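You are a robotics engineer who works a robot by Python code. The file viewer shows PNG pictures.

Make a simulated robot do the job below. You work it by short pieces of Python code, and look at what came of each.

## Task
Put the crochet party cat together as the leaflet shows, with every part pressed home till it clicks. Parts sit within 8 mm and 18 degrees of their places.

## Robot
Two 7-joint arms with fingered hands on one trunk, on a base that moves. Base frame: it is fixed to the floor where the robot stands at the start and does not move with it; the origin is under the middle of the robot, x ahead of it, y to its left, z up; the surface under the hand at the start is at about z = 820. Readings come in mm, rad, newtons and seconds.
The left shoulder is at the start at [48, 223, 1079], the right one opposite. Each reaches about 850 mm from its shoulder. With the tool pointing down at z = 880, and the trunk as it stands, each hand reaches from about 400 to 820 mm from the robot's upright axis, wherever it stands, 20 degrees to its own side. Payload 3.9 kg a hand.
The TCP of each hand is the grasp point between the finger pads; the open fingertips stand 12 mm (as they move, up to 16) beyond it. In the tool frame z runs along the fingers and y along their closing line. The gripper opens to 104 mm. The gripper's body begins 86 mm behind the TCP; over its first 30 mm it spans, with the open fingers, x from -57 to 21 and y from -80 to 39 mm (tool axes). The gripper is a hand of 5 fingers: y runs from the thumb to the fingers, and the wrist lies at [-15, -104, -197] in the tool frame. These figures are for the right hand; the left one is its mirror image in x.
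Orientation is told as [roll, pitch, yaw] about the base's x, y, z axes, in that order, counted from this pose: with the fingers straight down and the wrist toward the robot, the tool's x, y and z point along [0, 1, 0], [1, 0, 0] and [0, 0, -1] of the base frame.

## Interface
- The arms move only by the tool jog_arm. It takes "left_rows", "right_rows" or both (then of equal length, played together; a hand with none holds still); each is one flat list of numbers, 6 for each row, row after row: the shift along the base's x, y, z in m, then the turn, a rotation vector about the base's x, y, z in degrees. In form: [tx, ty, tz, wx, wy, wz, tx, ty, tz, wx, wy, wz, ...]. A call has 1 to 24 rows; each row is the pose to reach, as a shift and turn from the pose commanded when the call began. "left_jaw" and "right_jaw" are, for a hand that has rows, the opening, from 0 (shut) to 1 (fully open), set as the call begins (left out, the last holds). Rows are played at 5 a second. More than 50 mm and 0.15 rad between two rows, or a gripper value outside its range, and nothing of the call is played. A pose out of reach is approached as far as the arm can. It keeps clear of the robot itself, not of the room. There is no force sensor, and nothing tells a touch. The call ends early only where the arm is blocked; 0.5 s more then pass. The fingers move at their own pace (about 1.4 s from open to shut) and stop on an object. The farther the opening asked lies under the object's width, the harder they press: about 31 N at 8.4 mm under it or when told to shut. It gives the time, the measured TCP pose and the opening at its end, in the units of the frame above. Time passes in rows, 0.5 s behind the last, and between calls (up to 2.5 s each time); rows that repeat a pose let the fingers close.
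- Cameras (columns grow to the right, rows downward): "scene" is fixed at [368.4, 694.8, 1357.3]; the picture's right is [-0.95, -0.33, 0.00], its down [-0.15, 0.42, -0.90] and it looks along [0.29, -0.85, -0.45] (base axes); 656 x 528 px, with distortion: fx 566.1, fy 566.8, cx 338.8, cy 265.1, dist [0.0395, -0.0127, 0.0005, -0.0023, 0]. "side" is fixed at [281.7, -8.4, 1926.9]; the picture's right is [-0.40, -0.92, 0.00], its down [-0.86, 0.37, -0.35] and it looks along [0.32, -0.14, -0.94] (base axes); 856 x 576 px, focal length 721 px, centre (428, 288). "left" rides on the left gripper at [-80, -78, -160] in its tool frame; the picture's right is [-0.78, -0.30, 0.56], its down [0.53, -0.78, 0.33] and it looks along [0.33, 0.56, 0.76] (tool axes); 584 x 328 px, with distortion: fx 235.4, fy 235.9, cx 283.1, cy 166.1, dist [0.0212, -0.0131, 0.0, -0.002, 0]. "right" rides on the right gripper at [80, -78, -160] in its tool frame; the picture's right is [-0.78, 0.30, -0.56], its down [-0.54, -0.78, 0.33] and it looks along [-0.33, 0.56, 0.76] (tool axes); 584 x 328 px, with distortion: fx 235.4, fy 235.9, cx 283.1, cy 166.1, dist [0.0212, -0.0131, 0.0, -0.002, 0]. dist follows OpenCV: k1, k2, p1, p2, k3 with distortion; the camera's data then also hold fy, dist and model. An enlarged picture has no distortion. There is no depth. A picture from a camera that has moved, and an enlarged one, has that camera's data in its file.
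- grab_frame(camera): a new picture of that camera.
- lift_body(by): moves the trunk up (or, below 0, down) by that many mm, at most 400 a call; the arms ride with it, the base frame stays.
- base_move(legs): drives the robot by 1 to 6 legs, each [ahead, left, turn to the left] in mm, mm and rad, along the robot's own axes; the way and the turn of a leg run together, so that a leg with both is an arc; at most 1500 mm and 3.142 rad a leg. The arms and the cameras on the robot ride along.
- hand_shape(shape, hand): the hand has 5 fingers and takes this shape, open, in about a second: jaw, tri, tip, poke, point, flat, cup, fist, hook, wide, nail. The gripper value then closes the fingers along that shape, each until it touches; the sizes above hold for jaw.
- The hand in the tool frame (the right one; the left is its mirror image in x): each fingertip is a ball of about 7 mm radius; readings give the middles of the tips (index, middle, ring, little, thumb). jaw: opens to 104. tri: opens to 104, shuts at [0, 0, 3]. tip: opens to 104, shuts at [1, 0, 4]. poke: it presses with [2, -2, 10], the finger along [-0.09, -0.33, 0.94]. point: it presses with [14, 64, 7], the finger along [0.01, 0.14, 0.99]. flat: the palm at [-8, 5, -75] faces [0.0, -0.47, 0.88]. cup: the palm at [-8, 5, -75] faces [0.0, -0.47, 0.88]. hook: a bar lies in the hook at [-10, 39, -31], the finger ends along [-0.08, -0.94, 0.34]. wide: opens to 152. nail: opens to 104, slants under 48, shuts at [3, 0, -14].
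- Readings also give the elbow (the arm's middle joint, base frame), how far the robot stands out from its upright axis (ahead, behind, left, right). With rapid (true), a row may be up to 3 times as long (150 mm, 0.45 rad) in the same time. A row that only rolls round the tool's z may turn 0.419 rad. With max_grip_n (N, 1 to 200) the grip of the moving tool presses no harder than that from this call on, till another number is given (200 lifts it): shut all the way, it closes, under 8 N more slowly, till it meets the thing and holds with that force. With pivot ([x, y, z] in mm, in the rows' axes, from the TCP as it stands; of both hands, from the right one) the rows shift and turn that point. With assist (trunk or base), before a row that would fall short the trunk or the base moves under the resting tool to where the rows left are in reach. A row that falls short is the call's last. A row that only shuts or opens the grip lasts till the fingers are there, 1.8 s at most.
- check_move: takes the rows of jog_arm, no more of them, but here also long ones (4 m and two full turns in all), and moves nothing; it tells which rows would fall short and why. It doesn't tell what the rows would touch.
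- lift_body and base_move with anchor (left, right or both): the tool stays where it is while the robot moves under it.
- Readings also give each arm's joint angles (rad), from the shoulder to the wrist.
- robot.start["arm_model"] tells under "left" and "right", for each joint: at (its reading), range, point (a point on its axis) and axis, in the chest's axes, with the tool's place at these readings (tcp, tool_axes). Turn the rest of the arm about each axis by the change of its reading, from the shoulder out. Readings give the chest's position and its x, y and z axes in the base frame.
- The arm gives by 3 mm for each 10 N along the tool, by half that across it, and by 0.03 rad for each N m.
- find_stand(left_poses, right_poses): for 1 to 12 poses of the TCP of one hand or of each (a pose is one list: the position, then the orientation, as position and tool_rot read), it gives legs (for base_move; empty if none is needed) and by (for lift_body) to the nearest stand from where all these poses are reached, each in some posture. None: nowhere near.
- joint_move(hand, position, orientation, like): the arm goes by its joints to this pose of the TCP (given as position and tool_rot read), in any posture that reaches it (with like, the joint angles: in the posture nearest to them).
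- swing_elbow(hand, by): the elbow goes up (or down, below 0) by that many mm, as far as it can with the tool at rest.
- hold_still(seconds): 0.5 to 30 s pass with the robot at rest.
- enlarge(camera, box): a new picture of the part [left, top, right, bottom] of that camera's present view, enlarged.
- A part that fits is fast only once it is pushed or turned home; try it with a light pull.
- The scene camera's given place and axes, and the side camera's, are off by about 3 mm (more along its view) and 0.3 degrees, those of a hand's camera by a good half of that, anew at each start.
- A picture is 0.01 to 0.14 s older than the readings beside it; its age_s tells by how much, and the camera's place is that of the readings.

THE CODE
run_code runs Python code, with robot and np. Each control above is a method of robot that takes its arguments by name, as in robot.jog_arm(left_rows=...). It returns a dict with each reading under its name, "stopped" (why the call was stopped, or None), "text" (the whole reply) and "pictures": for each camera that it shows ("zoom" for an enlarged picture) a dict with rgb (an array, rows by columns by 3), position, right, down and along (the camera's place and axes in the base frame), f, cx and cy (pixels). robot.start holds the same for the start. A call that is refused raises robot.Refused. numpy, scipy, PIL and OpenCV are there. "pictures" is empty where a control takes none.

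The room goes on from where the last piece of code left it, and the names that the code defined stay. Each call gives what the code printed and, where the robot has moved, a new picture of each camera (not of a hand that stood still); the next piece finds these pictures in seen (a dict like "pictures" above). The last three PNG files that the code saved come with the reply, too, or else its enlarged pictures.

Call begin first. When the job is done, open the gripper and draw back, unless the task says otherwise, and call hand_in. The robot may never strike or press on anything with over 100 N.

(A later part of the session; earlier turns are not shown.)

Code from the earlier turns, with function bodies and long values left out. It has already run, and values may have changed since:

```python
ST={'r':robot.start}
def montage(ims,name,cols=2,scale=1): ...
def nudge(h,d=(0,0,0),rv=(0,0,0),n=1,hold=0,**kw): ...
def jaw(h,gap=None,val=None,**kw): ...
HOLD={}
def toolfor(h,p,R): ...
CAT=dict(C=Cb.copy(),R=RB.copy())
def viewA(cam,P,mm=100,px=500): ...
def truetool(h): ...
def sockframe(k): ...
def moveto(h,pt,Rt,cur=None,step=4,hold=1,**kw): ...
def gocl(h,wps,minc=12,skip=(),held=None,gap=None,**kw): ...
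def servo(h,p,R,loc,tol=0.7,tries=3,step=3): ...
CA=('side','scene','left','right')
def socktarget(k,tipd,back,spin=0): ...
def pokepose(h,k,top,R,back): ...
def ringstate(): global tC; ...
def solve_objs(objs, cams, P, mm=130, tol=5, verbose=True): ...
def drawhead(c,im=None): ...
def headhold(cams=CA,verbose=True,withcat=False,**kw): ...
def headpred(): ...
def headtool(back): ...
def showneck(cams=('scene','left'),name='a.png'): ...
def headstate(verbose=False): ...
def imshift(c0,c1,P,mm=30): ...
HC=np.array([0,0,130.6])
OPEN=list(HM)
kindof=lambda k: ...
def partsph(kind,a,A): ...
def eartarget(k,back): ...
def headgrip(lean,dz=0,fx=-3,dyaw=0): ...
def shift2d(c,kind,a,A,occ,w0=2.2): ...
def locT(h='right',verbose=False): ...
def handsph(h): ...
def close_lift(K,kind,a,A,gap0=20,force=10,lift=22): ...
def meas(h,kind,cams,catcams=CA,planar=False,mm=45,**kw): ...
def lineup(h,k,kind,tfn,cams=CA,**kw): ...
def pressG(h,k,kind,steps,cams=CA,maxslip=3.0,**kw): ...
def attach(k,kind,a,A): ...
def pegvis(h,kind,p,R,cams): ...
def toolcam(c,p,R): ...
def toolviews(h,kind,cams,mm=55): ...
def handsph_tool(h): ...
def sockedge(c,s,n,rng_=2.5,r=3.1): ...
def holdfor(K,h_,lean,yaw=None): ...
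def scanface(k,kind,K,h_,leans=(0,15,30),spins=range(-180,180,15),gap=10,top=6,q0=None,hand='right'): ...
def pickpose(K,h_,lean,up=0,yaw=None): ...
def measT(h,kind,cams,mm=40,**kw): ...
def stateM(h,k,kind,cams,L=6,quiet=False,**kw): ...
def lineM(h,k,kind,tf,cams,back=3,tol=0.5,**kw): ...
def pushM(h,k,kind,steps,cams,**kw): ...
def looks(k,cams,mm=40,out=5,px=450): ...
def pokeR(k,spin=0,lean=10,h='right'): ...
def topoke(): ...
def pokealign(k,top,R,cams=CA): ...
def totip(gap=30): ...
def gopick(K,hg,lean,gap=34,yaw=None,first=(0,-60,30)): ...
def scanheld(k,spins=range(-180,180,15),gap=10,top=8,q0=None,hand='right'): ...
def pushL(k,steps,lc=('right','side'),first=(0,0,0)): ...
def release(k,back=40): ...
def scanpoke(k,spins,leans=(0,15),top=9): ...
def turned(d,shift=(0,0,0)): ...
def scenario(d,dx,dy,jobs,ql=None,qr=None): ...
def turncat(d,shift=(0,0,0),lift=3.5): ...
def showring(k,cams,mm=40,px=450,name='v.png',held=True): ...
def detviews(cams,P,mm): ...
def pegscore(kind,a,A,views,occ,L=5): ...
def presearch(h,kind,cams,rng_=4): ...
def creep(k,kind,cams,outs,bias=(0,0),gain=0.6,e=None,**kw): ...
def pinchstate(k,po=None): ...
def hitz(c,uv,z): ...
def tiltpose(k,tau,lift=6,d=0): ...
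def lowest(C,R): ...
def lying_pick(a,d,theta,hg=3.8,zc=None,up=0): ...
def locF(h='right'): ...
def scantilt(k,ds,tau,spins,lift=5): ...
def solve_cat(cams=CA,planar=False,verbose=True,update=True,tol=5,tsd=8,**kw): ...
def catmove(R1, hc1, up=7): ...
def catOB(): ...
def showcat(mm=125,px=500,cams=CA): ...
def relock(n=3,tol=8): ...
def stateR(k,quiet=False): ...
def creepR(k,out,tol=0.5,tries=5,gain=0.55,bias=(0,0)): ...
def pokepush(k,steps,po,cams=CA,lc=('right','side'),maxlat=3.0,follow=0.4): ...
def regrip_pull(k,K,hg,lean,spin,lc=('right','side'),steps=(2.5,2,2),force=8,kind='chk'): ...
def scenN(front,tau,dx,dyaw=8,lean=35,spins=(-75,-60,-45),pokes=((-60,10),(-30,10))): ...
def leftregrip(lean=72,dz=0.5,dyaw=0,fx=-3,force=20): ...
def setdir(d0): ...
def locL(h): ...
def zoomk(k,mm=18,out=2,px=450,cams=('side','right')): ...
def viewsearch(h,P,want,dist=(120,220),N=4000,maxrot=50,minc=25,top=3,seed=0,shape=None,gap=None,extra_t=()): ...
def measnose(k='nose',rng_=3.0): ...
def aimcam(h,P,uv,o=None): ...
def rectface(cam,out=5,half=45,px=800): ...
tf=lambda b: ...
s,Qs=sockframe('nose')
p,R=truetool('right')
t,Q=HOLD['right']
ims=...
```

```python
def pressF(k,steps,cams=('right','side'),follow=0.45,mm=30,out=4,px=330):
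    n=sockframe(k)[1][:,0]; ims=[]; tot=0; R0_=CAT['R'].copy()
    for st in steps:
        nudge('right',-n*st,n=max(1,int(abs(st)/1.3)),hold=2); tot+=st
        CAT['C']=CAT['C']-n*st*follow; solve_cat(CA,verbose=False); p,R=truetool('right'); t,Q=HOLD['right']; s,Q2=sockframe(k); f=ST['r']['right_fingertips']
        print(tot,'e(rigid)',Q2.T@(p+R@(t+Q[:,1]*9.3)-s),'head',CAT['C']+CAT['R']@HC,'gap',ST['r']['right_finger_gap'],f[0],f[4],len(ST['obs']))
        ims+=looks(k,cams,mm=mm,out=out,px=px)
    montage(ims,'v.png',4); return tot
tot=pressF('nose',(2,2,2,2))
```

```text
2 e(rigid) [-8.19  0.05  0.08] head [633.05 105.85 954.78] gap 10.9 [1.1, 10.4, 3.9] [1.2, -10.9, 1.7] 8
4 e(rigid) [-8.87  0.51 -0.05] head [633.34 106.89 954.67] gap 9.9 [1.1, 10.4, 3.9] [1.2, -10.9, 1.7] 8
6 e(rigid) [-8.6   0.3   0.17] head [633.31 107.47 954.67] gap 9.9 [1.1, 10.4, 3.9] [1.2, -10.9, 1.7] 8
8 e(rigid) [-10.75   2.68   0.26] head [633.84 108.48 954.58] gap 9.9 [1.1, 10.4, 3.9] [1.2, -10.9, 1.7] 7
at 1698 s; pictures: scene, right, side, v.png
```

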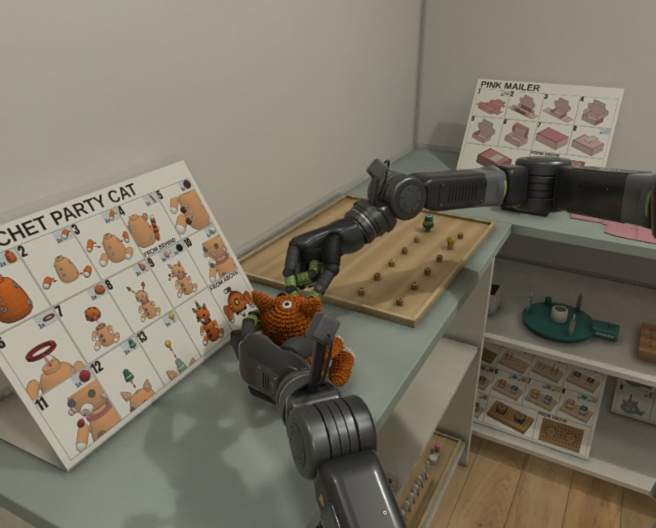

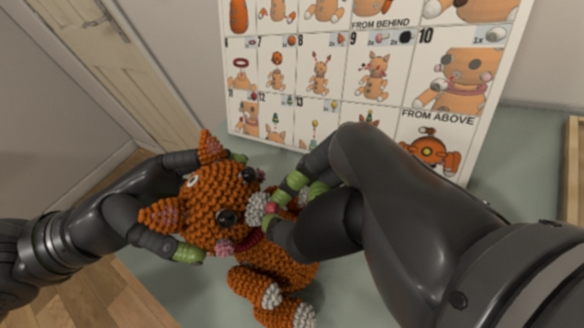

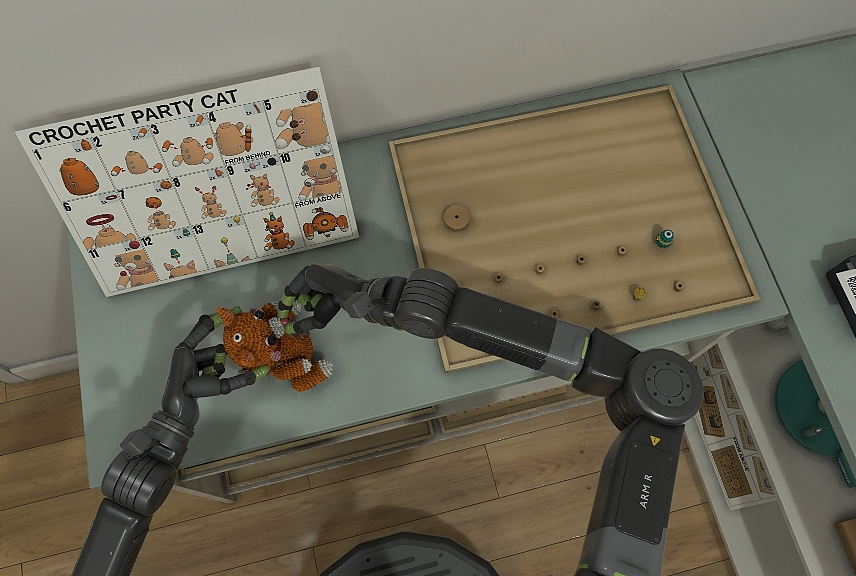

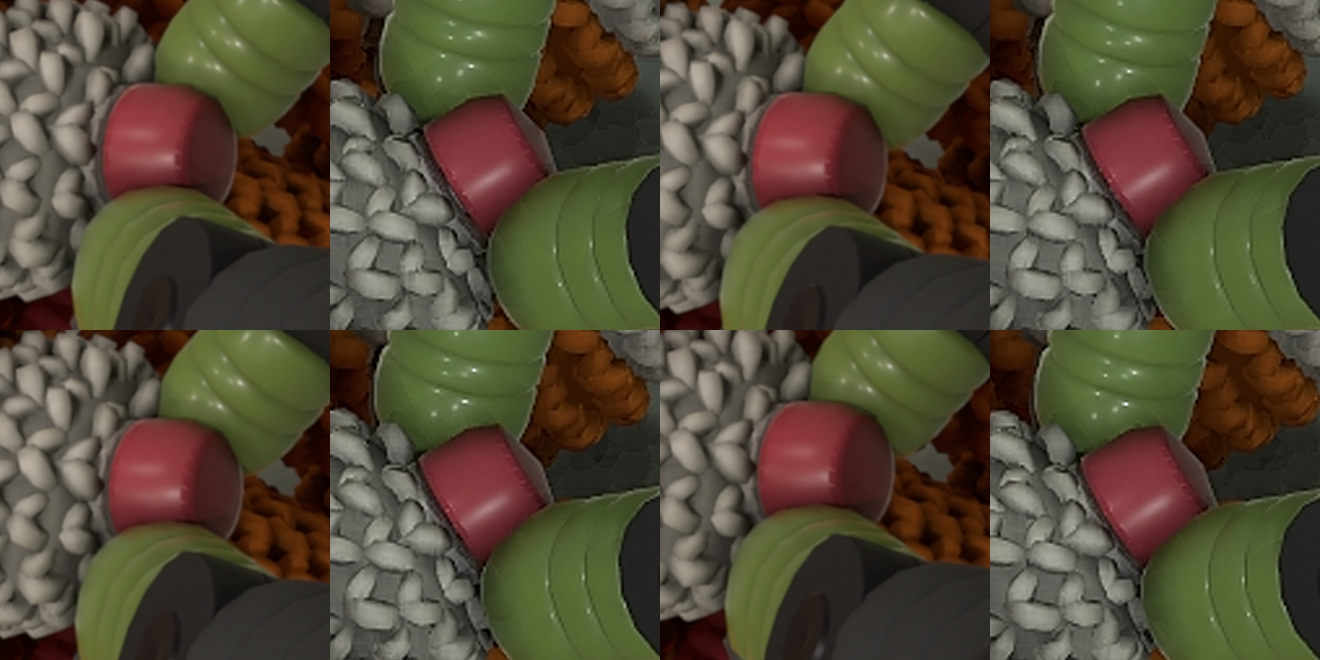

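```python
tot+=pressF('nose',(2,2))
n=sockframe('nose')[1][:,0]
pressF('nose',(-4,-4,-4,-2.5,-2,-2),follow=0.42,cams=('right','side'))
```

```text
2 e(rigid) [-8.85  0.02  0.41] head [633.81 109.35 954.38] gap 10.0 [1.1, 10.4, 3.9] [1.2, -10.9, 1.7] 8
4 e(rigid) [-10.5    1.23   0.39] head [633.68 110.54 954.11] gap 10.0 [1.1, 10.4, 3.9] [1.2, -10.9, 1.7] 8
-4 e(rigid) [-9.1  -0.04  0.15] head [633.11 108.62 954.51] gap 9.9 [1.1, 10.4, 3.9] [1.2, -10.9, 1.7] 8
-8 e(rigid) [-9.01  0.39 -0.02] head [632.55 106.72 954.69] gap 9.4 [1.1, 10.4, 3.9] [-0.3, -11.3, 1.8] 8
-12 e(rigid) [-8.8   0.42 -0.21] head [632.84 105.7  954.74] gap 9.5 [1.1, 10.4, 3.9] [-0.3, -11.2, 2.7] 8
-14.5 e(rigid) [-7.78  0.25  0.52] head [633.25 105.17 954.8 ] gap 9.3 [1.1, 10.4, 3.9] [-0.3, -11.2, 2.7] 8
-16.5 e(rigid) [-1.72  1.41  2.23] head [632.53 106.   954.75] gap 1.0 [1.3, 7.5, 3.4] [-0.6, -7.4, 3.1] 8
-18.5 e(rigid) [-0.08  1.83  2.28] head [632.59 106.12 954.64] gap 0.0 [3.3, 5.1, 4.0] [-0.9, -3.3, 2.3] 8
at 1706 s; pictures: scene, right, side, v.png
```

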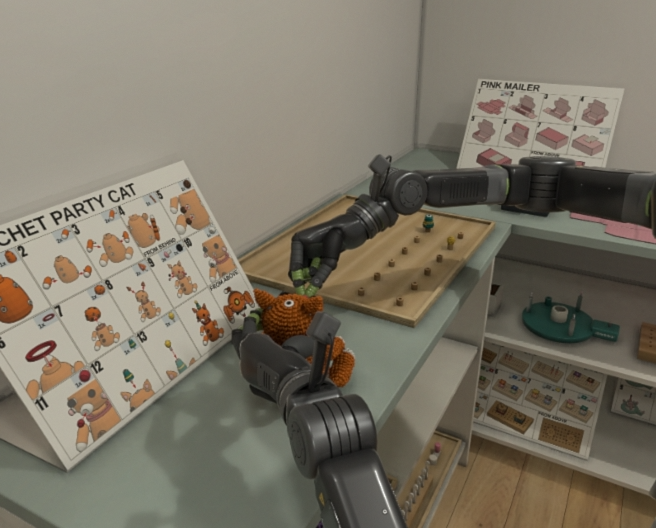

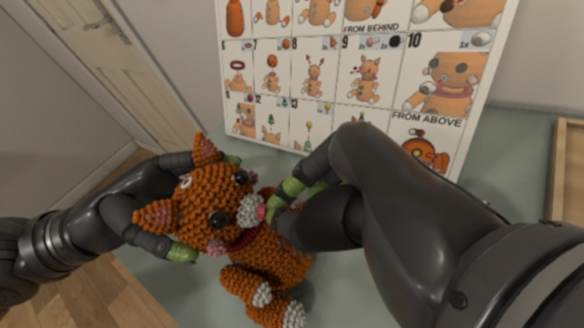

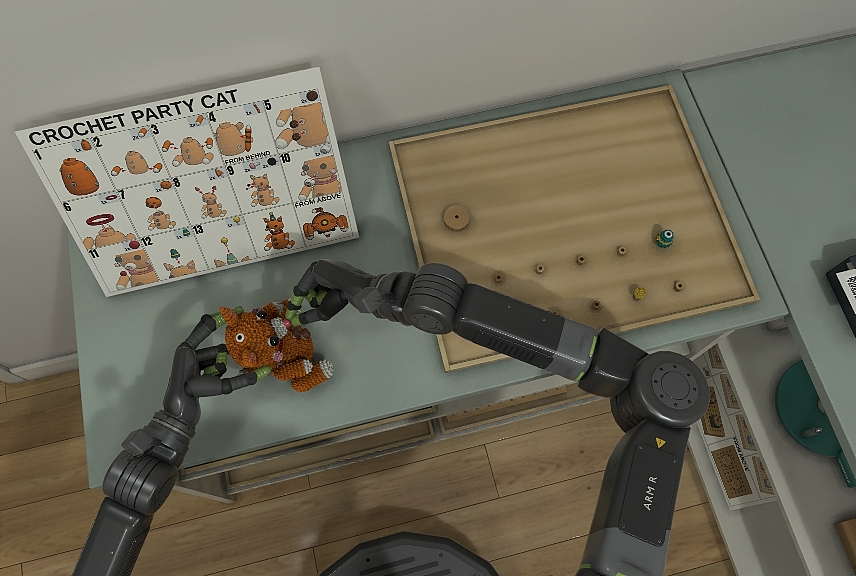

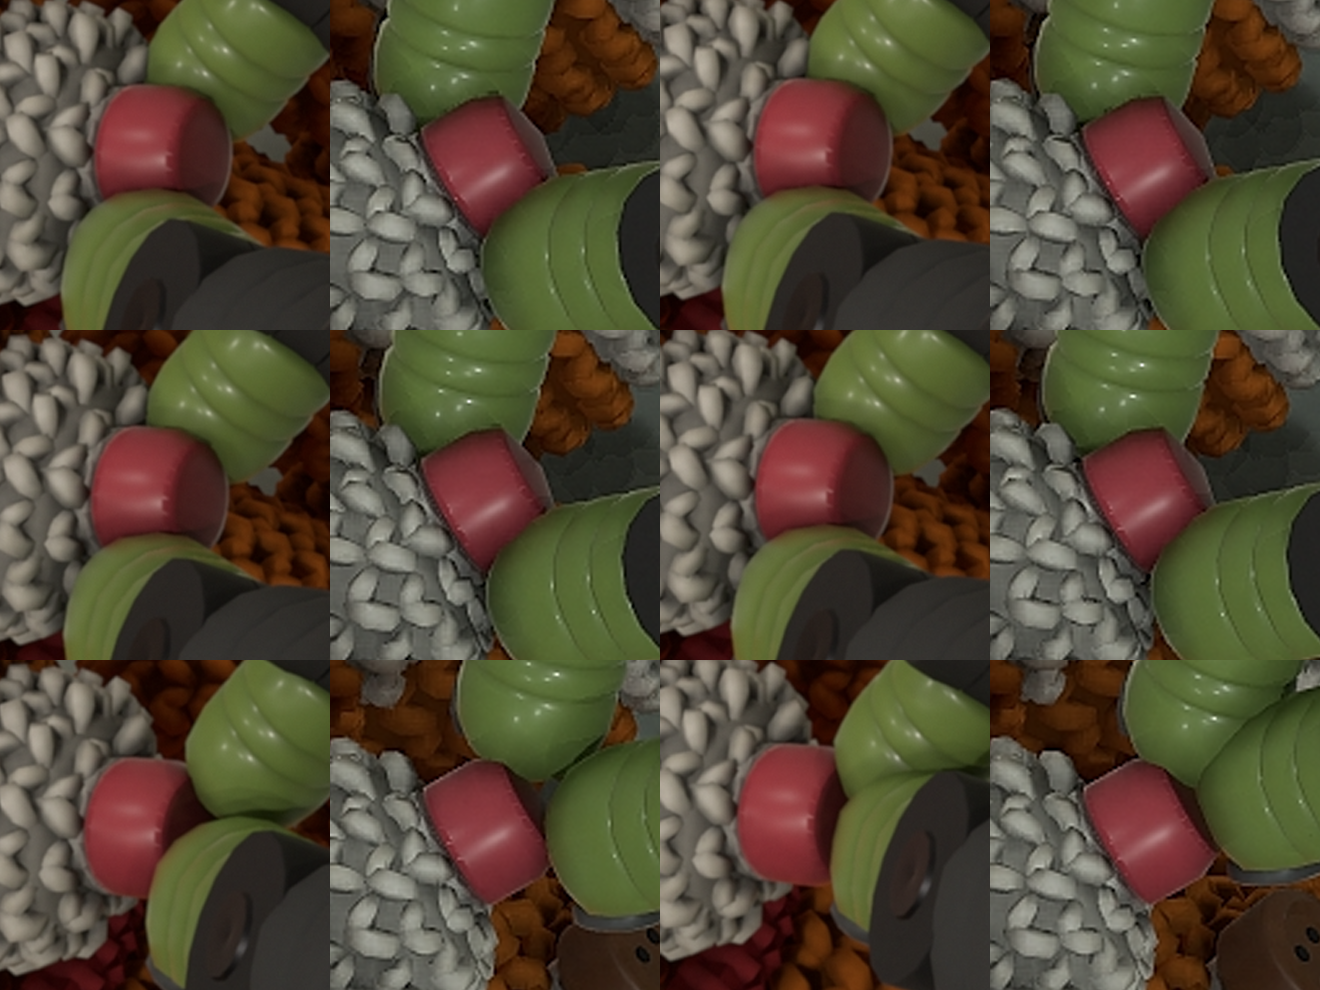

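```python
nudge('right',n*12,n=4,hold=1); jaw('right',gap=24,max_grip_n=10); solve_cat(CA); print(CAT['C']+CAT['R']@HC)
showring('nose',('side','right'),mm=24,px=650,held=False)
```

```text
right gap 22.3 [[0.1, 18.4, 5.1], [-7.2, -3.8, -46.5], [-25.6, -7.1, -56.1], [-36.0, -8.2, -61.4], [-0.4, -20.3, 2.7]]
obj 0 [635.88  68.28 829.42] yaw -85.2 tilt [-1.28 15.87] moved [-0.17 -2.06  0.33] {'side': ['hat', 'eyeYc', 'eyeNc'], 'scene': ['hat'], 'left': ['hat'], 'right': ['hat', 'eyeYc', 'eyeNc']}
rms 0.03
[632.96 104.45 954.87]
at 1709 s; pictures: scene, right, side, v.png
```

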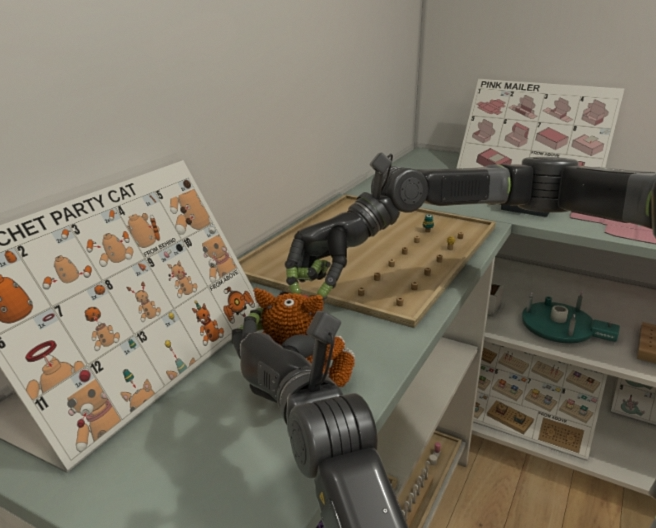

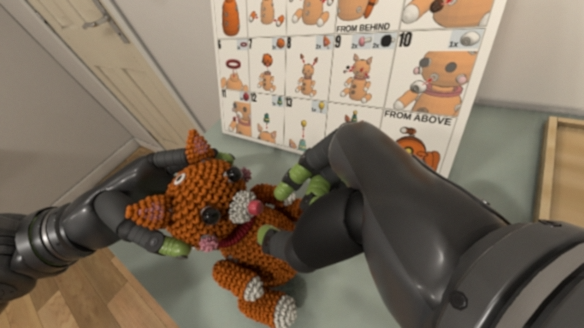

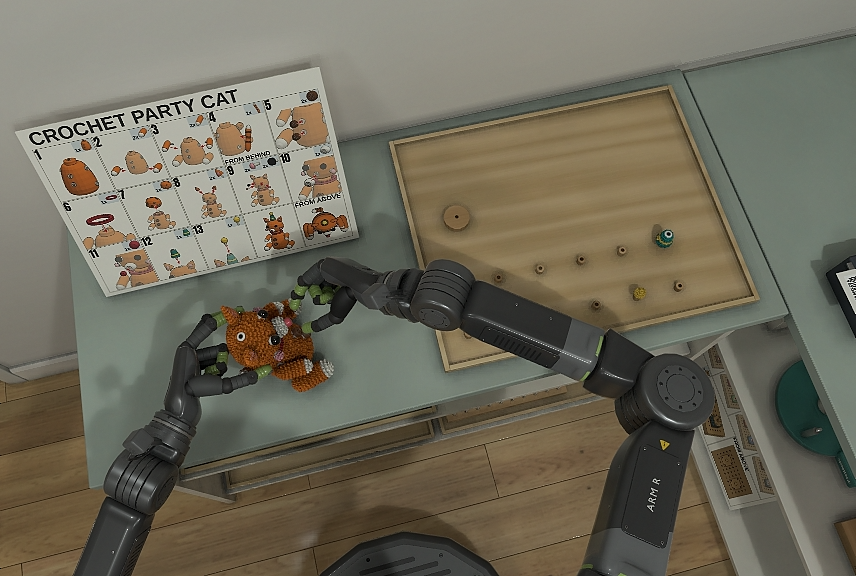

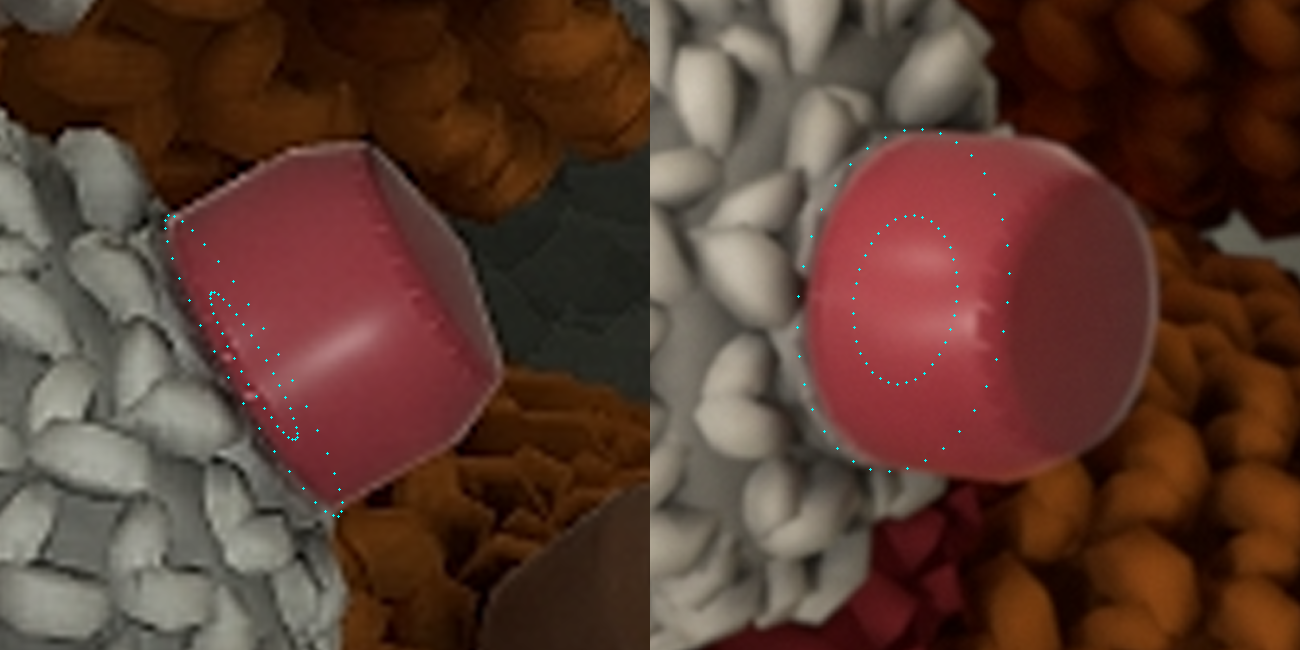

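```python
HOLD['right']=holdfor('nose',3.4,30); tfp=lambda b:toolfor('right',*socktarget('nose',9.3,-9.3+b,0))
locL('right'); servo('right',*tfp(8),locL,tol=1.0,tries=2); servo('right',*tfp(0),locL,tol=1.0,tries=2)
ims=looks('nose',('right','side'),mm=40,out=4,px=330)
jaw('right',gap=8,max_grip_n=5); jaw('right',val=0,max_grip_n=8)
locL('right'); h0=CAT['C']+CAT['R']@HC; p0=truetool('right')[0]; n=sockframe('nose')[1][:,0]; ims+=looks('nose',('right','side'),mm=40,out=4,px=330); print(h0)
for st in (2,1.5,1.5,1.5):
    nudge('right',n*st,n=2,hold=2); p,R=locL('right'); ims+=looks('nose',('right','side'),mm=40,out=4,px=330)
    print('hand',round((p-p0)@n,1),'head',round((CAT['C']+CAT['R']@HC-h0)@n,1),CAT['C']+CAT['R']@HC,'gap',ST['r']['right_finger_gap'])
montage(ims,'v.png',4)
```

```text
servo right err(tool) [0.17 0.43 0.17]
servo right err(tool) [-0.44  0.43 -0.61]
right gap 13.5 [[1.4, 11.6, 3.8], [-8.6, -2.3, -51.6], [-25.0, -7.0, -59.8], [-36.9, -8.6, -66.1], [0.1, -13.1, 3.4]]
right gap 13.0 [[0.4, 10.7, 4.2], [-8.9, -2.7, -58.4], [-24.8, -4.3, -65.6], [-37.3, -5.5, -70.4], [0.0, -12.3, 1.8]]
[632.53 105.44 954.71]
hand 1.0 head 0.7 [632.91 104.77 954.86] gap 13.4
hand 2.3 head 1.0 [632.98 104.44 954.84] gap 13.1
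hand 3.1 head 0.9 [632.75 104.51 954.82] gap 12.2
hand 5.4 head 0.7 [632.69 104.74 954.83] gap 8.4
at 1717 s; pictures: scene, right, side, v.png
```

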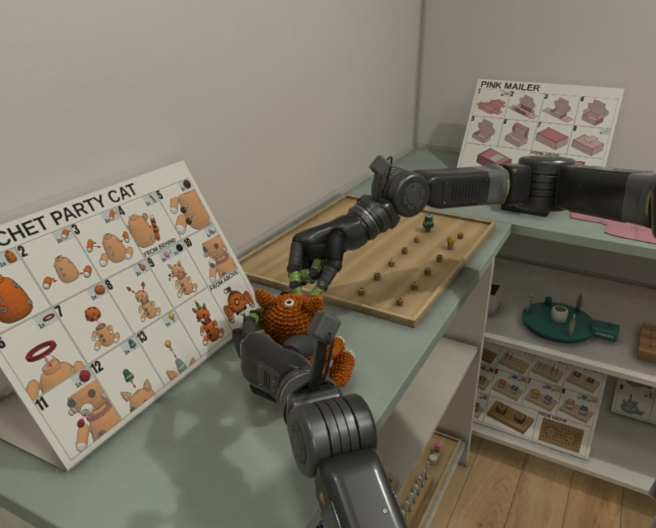

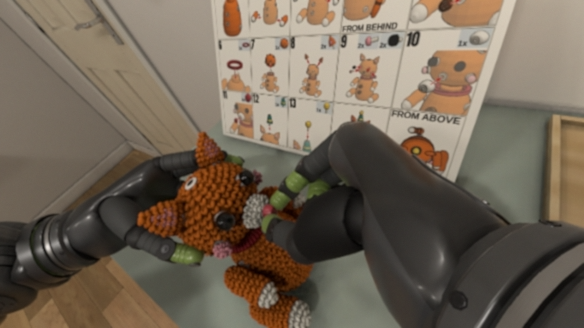

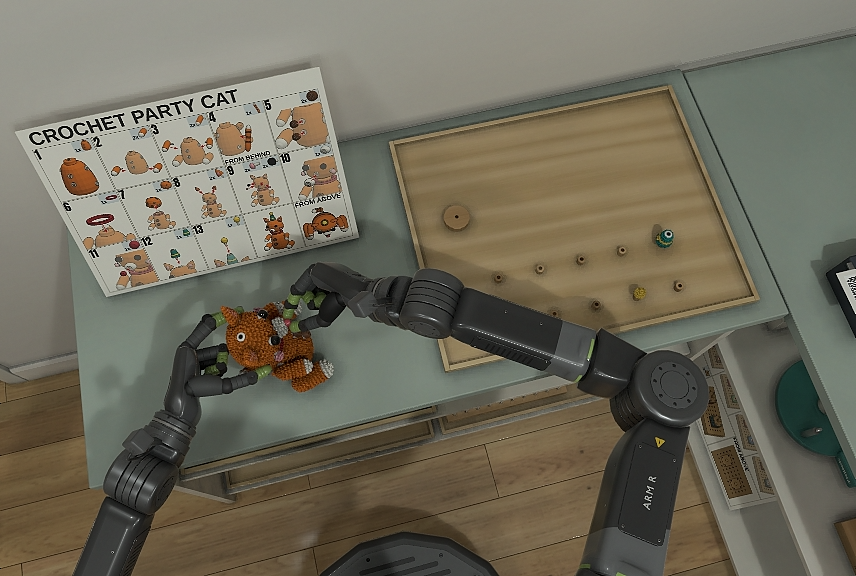

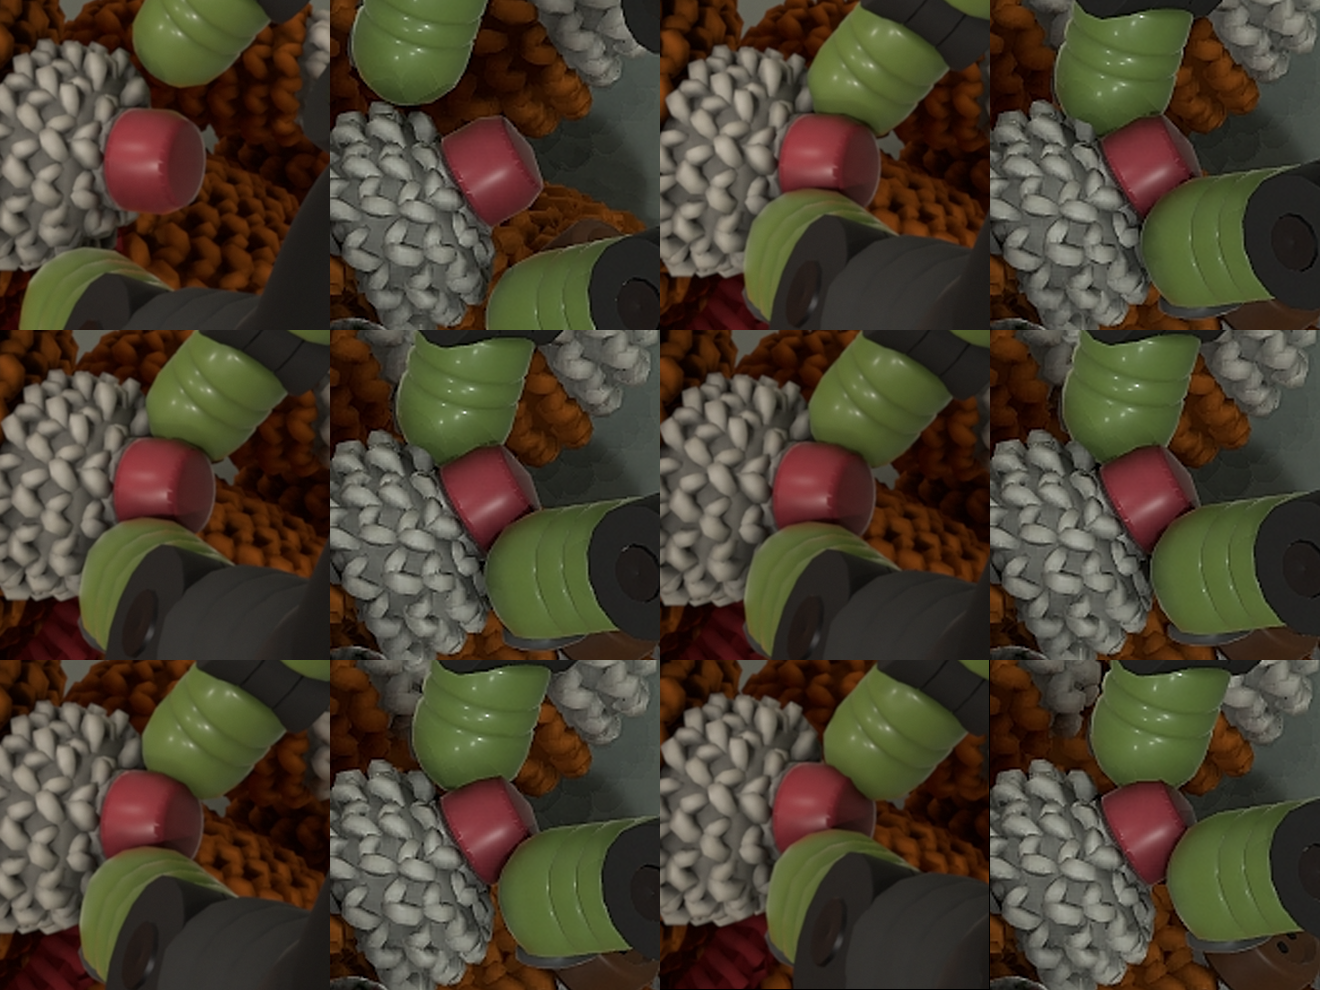

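```python
jaw('right',gap=16,max_grip_n=10); jaw('right',gap=24)
nudge('right',n*10,n=4); nudge('right',n*45,n=3,hold=1); solve_cat(CA)
attach('nose','nose',*socktarget('nose',9.3,-9.3,0))
s,Qs=sockframe('nose'); NREF=viewA('side',s+Qs[:,0]*2,24,650)['rgb'].copy()
scanpoke('nose',(-30,0,30),leans=(0,15),top=8)
```

```text
right gap 15.6 [[0.8, 13.8, 4.5], [-9.3, -5.0, -49.9], [-25.5, -5.1, -60.3], [-35.5, -8.9, -64.5], [-0.1, -14.5, 3.0]]
right gap 23.4 [[-0.4, 17.9, 4.0], [-9.0, -3.9, -46.9], [-25.8, -7.1, -56.6], [-36.5, -8.0, -62.2], [0.0, -19.5, 3.5]]
obj 0 [636.39  68.5  829.33] yaw -85.3 tilt [-1.54 15.7 ] moved [ 0.19 -0.47  0.05] {'side': ['hat', 'eyeYc', 'eyeNc'], 'scene': ['hat'], 'left': ['hat'], 'right': ['hat', 'eyeYc', 'eyeNc']}
rms 0.07
-30 0 0.01 0.59 [ 1.1  0.7 -1.   1.9  0.9 -0.7  2.1] [ 0.26  0.95 -0.2 ] [(11.6, 'body', 'ttip'), (73.9, 'other', 'ttip')] [(130.9, 'table', '')]
-30 15 0.01 0.67 [ 1.4  0.7 -1.3  1.8  1.1 -0.8  2. ] [ 0.13  0.9  -0.43] [(12.1, 'body', 'ttip'), (74.3, 'other', 'ttip')] [(176.2, 'rim', '')]
0 0 0.0 0.67 [ 0.7  0.6 -0.8  1.8  0.8 -0.3  1.6] [ 0.25  0.97 -0.03] [(11.6, 'body', 'ttip'), (64.7, 'rim', 'wrist')] [(60.5, 'rim', '')]
0 15 0.0 0.6 [ 0.9  0.7 -1.   1.9  0.7 -0.5  1.8] [ 0.25  0.92 -0.29] [(12.1, 'body', 'ttip'), (74.3, 'other', 'ttip')] [(108.2, 'rim', '')]
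30 0 0.0 0.47 [ 0.5  0.1 -0.2  1.5  2.  -0.7 -0.4] [0.16 0.98 0.12] [(-12.6, 'rim', 'wrist'), (-3.1, 'tray', 'wrist')] [(-22.2, 'rim', '')]
30 15 0.0 0.78 [ 0.9  0.7 -1.1  1.7  1.1  0.2  1. ] [ 0.29  0.95 -0.1 ] [(12.1, 'body', 'ttip'), (32.2, 'rim', 'wrist')] [(29.3, 'rim', '')]
at 1722 s; pictures: scene, right, side, 7138_zoom.png, 7139_zoom.png, 7140_zoom.png
```

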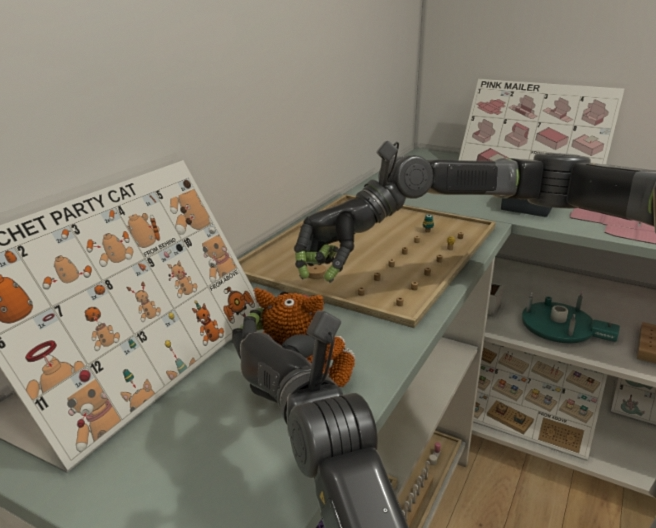

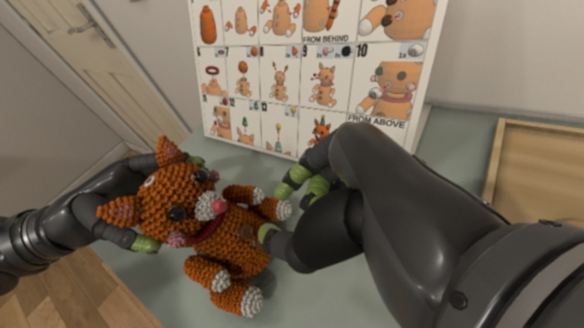

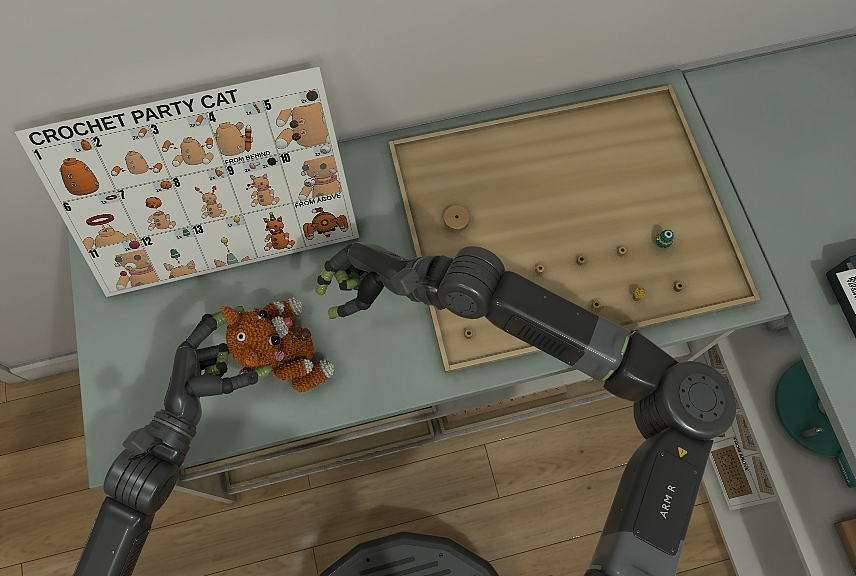

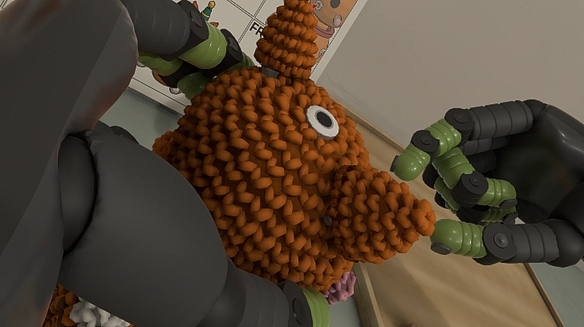

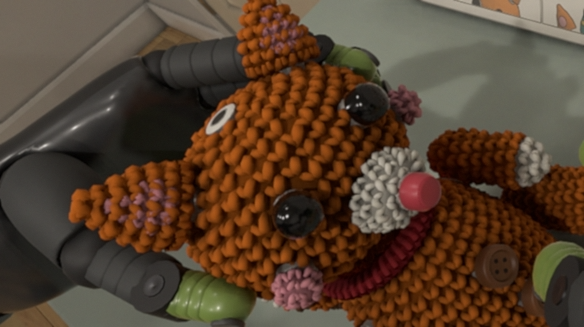

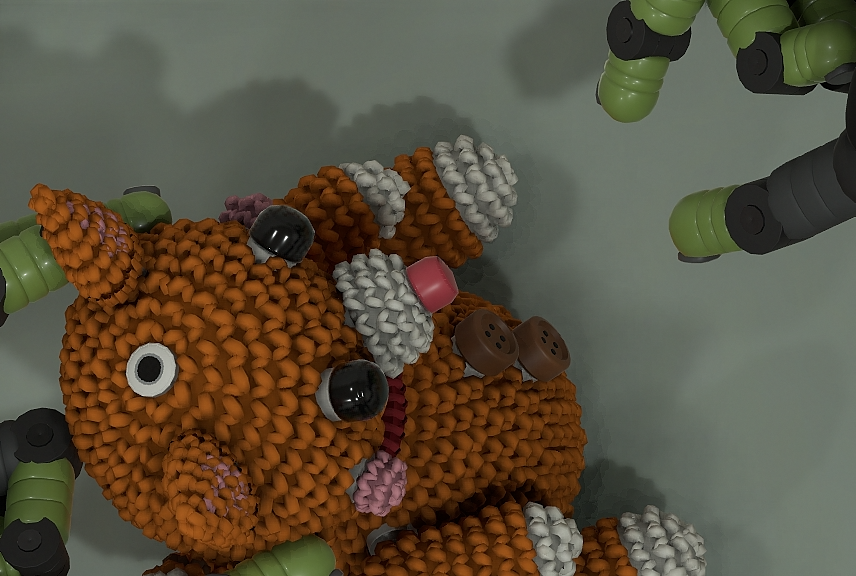

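```python
RP=pokeR('nose',0,15); topoke()
gocl('right',[pokepose('right','nose',8,RP,45),pokepose('right','nose',8,RP,18)],gap=0,minc=8)
e,po=pokealign('nose',8,RP)
montage(looks('nose',('right','side'),mm=45,out=9),'v.png',2)
```

```text
point clear [(53.3, 'body', '')]
[1.9 1.7 3.5]
clear [(15.0, 'body', 'ttip', 6), (77.0, 'other', 'ttip', 6), (101.3, 'table', 'curl', 6)]
right at [638.3  18.7 960.8] err [-0.23 -0.76 -0.24] [-0.06  0.03 -0.  ] gap 0.0 q [ 0.99  0.73 -1.    1.92  0.69 -0.45  1.78]
ball [14.53  0.51  0.65] cat [616.93 171.68 829.06] yaw -85.2 tilt [-1.57 15.44] other gave None tip [1.9, 1.7, 3.5]
ball [ 9.81  1.57 -1.39] cat [616.55 170.47 829.45] yaw -85.4 tilt [-1.34 15.87] other gave None tip [1.9, 1.7, 3.5]
ball [12.19 -0.84  0.35] cat [617.46 171.49 829.2 ] yaw -85.5 tilt [-1.71 15.58] other gave None tip [1.9, 1.7, 3.5]
at 1732 s; pictures: scene, right, side, v.png
```

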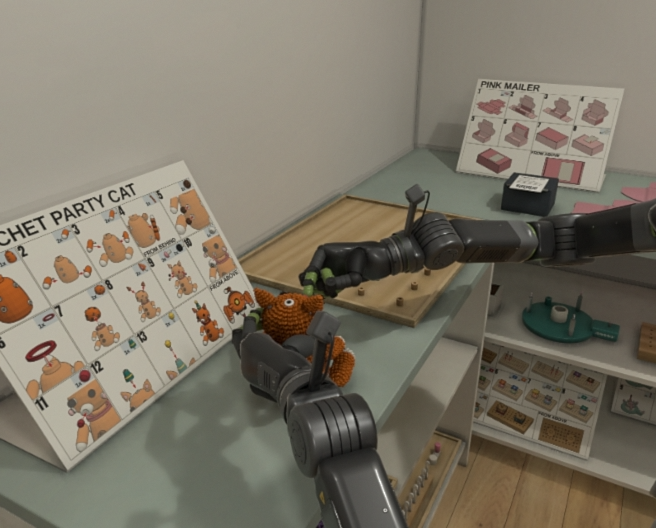

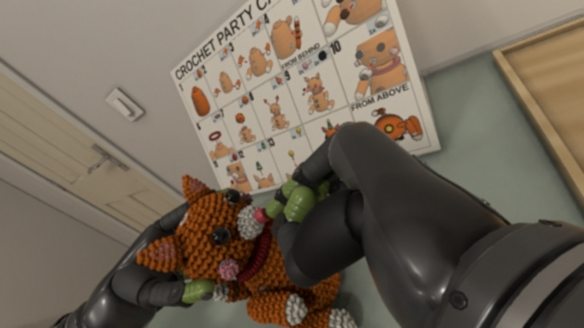

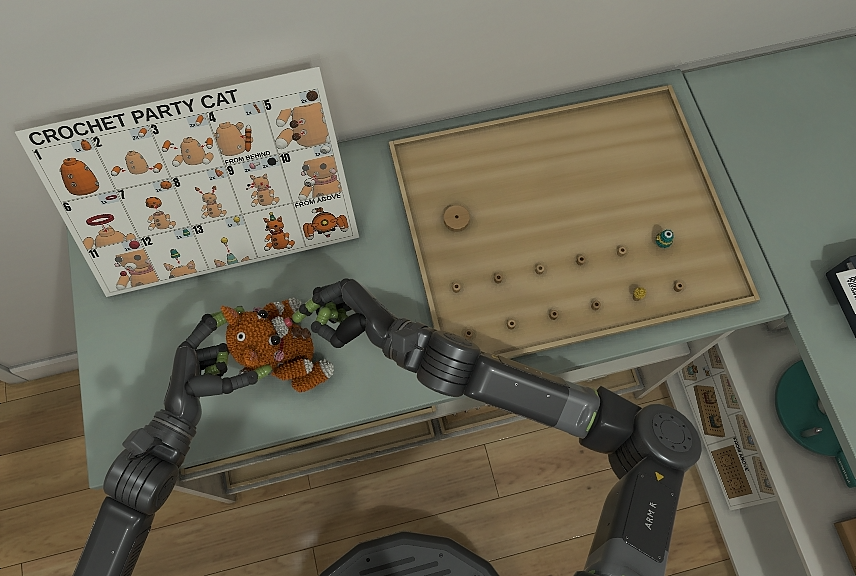

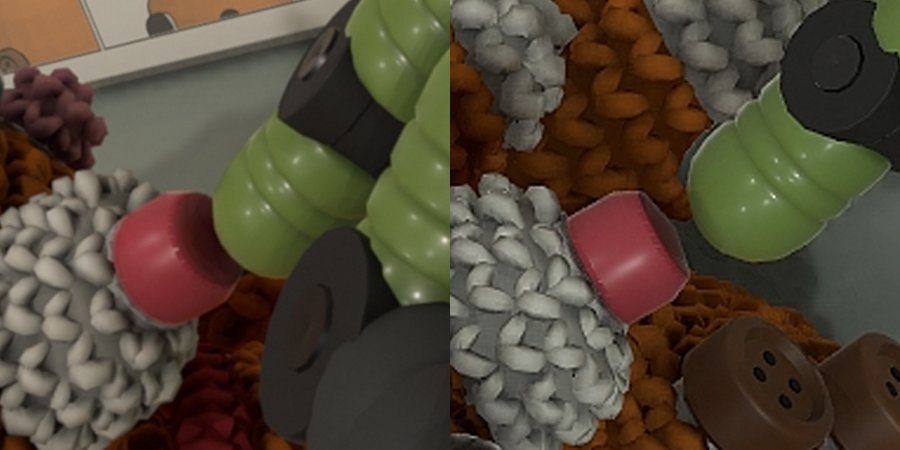

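```python
tot=pokepush('nose',(4,3,2.5,2,2,1.5),po); print(CAT['C']+CAT['R']@HC)
```

```text
4.0 ball [8.87 1.41 1.25] cat [618.64 172.02 829.18] yaw -85.6 tilt [-2.16 15.53] other gave [-0.17 -0.05  0.01] tip [1.7, 3.8, 4.0]
  7.0 ball [ 8.33 -2.38  1.48] cat [617.03 172.35 829.18] yaw -85.5 tilt [-1.77 15.85] other gave [-0.49  0.2  -0.3 ] tip [2.2, -0.2, 3.2]
  9.5 ball [ 7.76 -3.    1.45] cat [618.19 173.02 829.26] yaw -85.6 tilt [-2.18 16.  ] other gave [-1.15  0.32 -0.2 ] tip [2.2, -0.2, 3.2]
sliding
[633.11 106.88 954.56]
at 1735 s; pictures: scene, right, side, v.png
```

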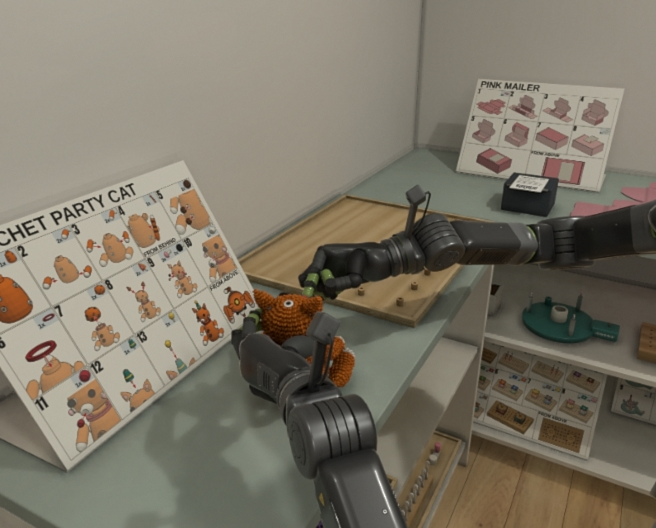

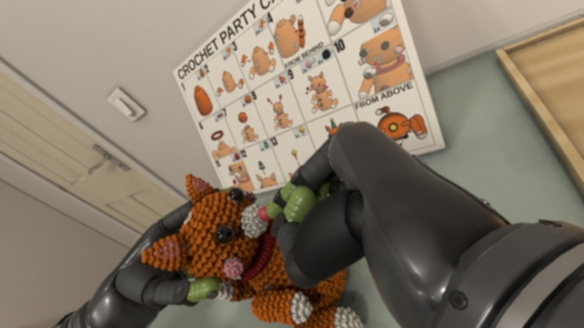

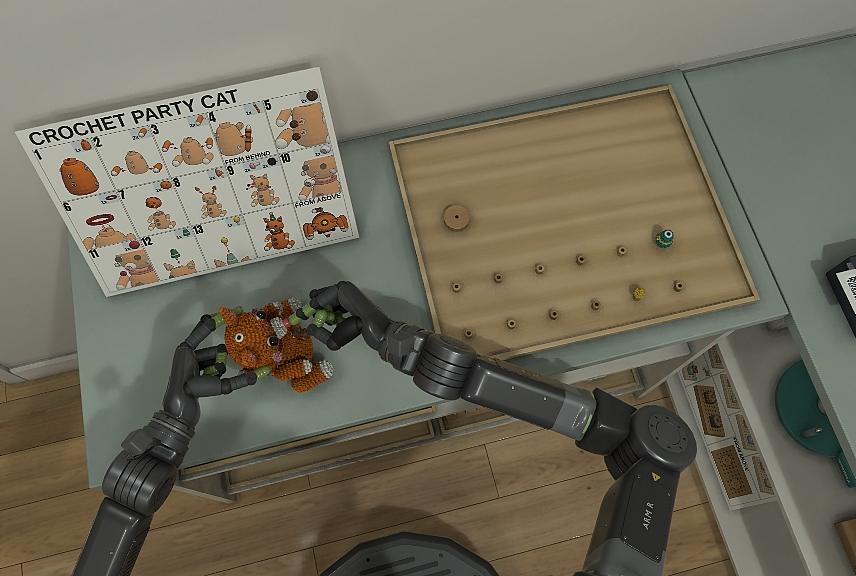

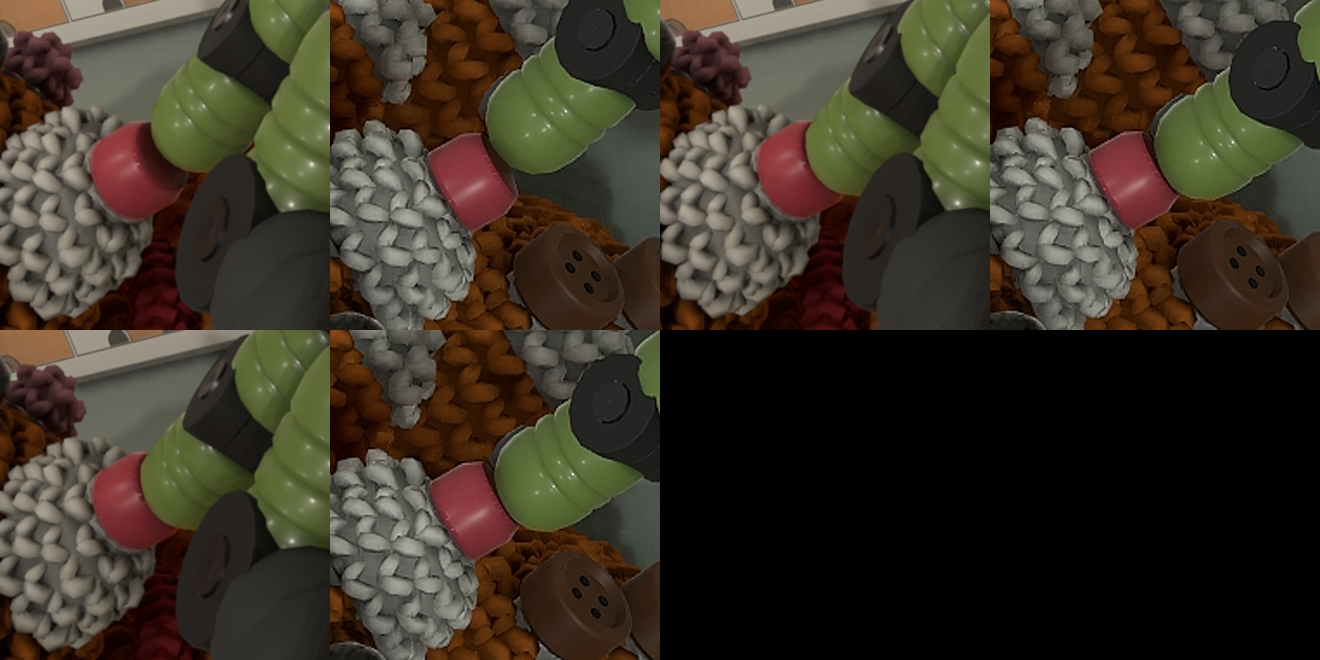

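```python
Qs=sockframe('nose')[1]; nudge('right',Qs@np.array([0,1.5,-0.7]),n=2,hold=1)
tot+=pokepush('nose',(2,2,2),po,maxlat=4.0); print(CAT['C']+CAT['R']@HC)
```

```text
2.0 ball [ 7.17 -0.33 -0.08] cat [619.53 172.51 829.82] yaw -85.7 tilt [-2.18 16.66] other gave [-2.53  0.73  0.3 ] tip [2.0, 0.9, 3.3]
  4.0 ball [ 7.23 -1.04 -1.56] cat [618.01 173.05 829.61] yaw -84.9 tilt [-1.57 16.59] other gave [-3.01  1.12  0.41] tip [2.0, 0.9, 3.3]
  6.0 ball [ 7.73 -0.88 -1.61] cat [617.39 173.68 829.5 ] yaw -85.1 tilt [-1.68 16.71] other gave [-3.02  0.87  0.38] tip [1.7, 0.3, 2.9]
[633.58 109.26 954.37]
at 1738 s; pictures: scene, right, side, v.png
```

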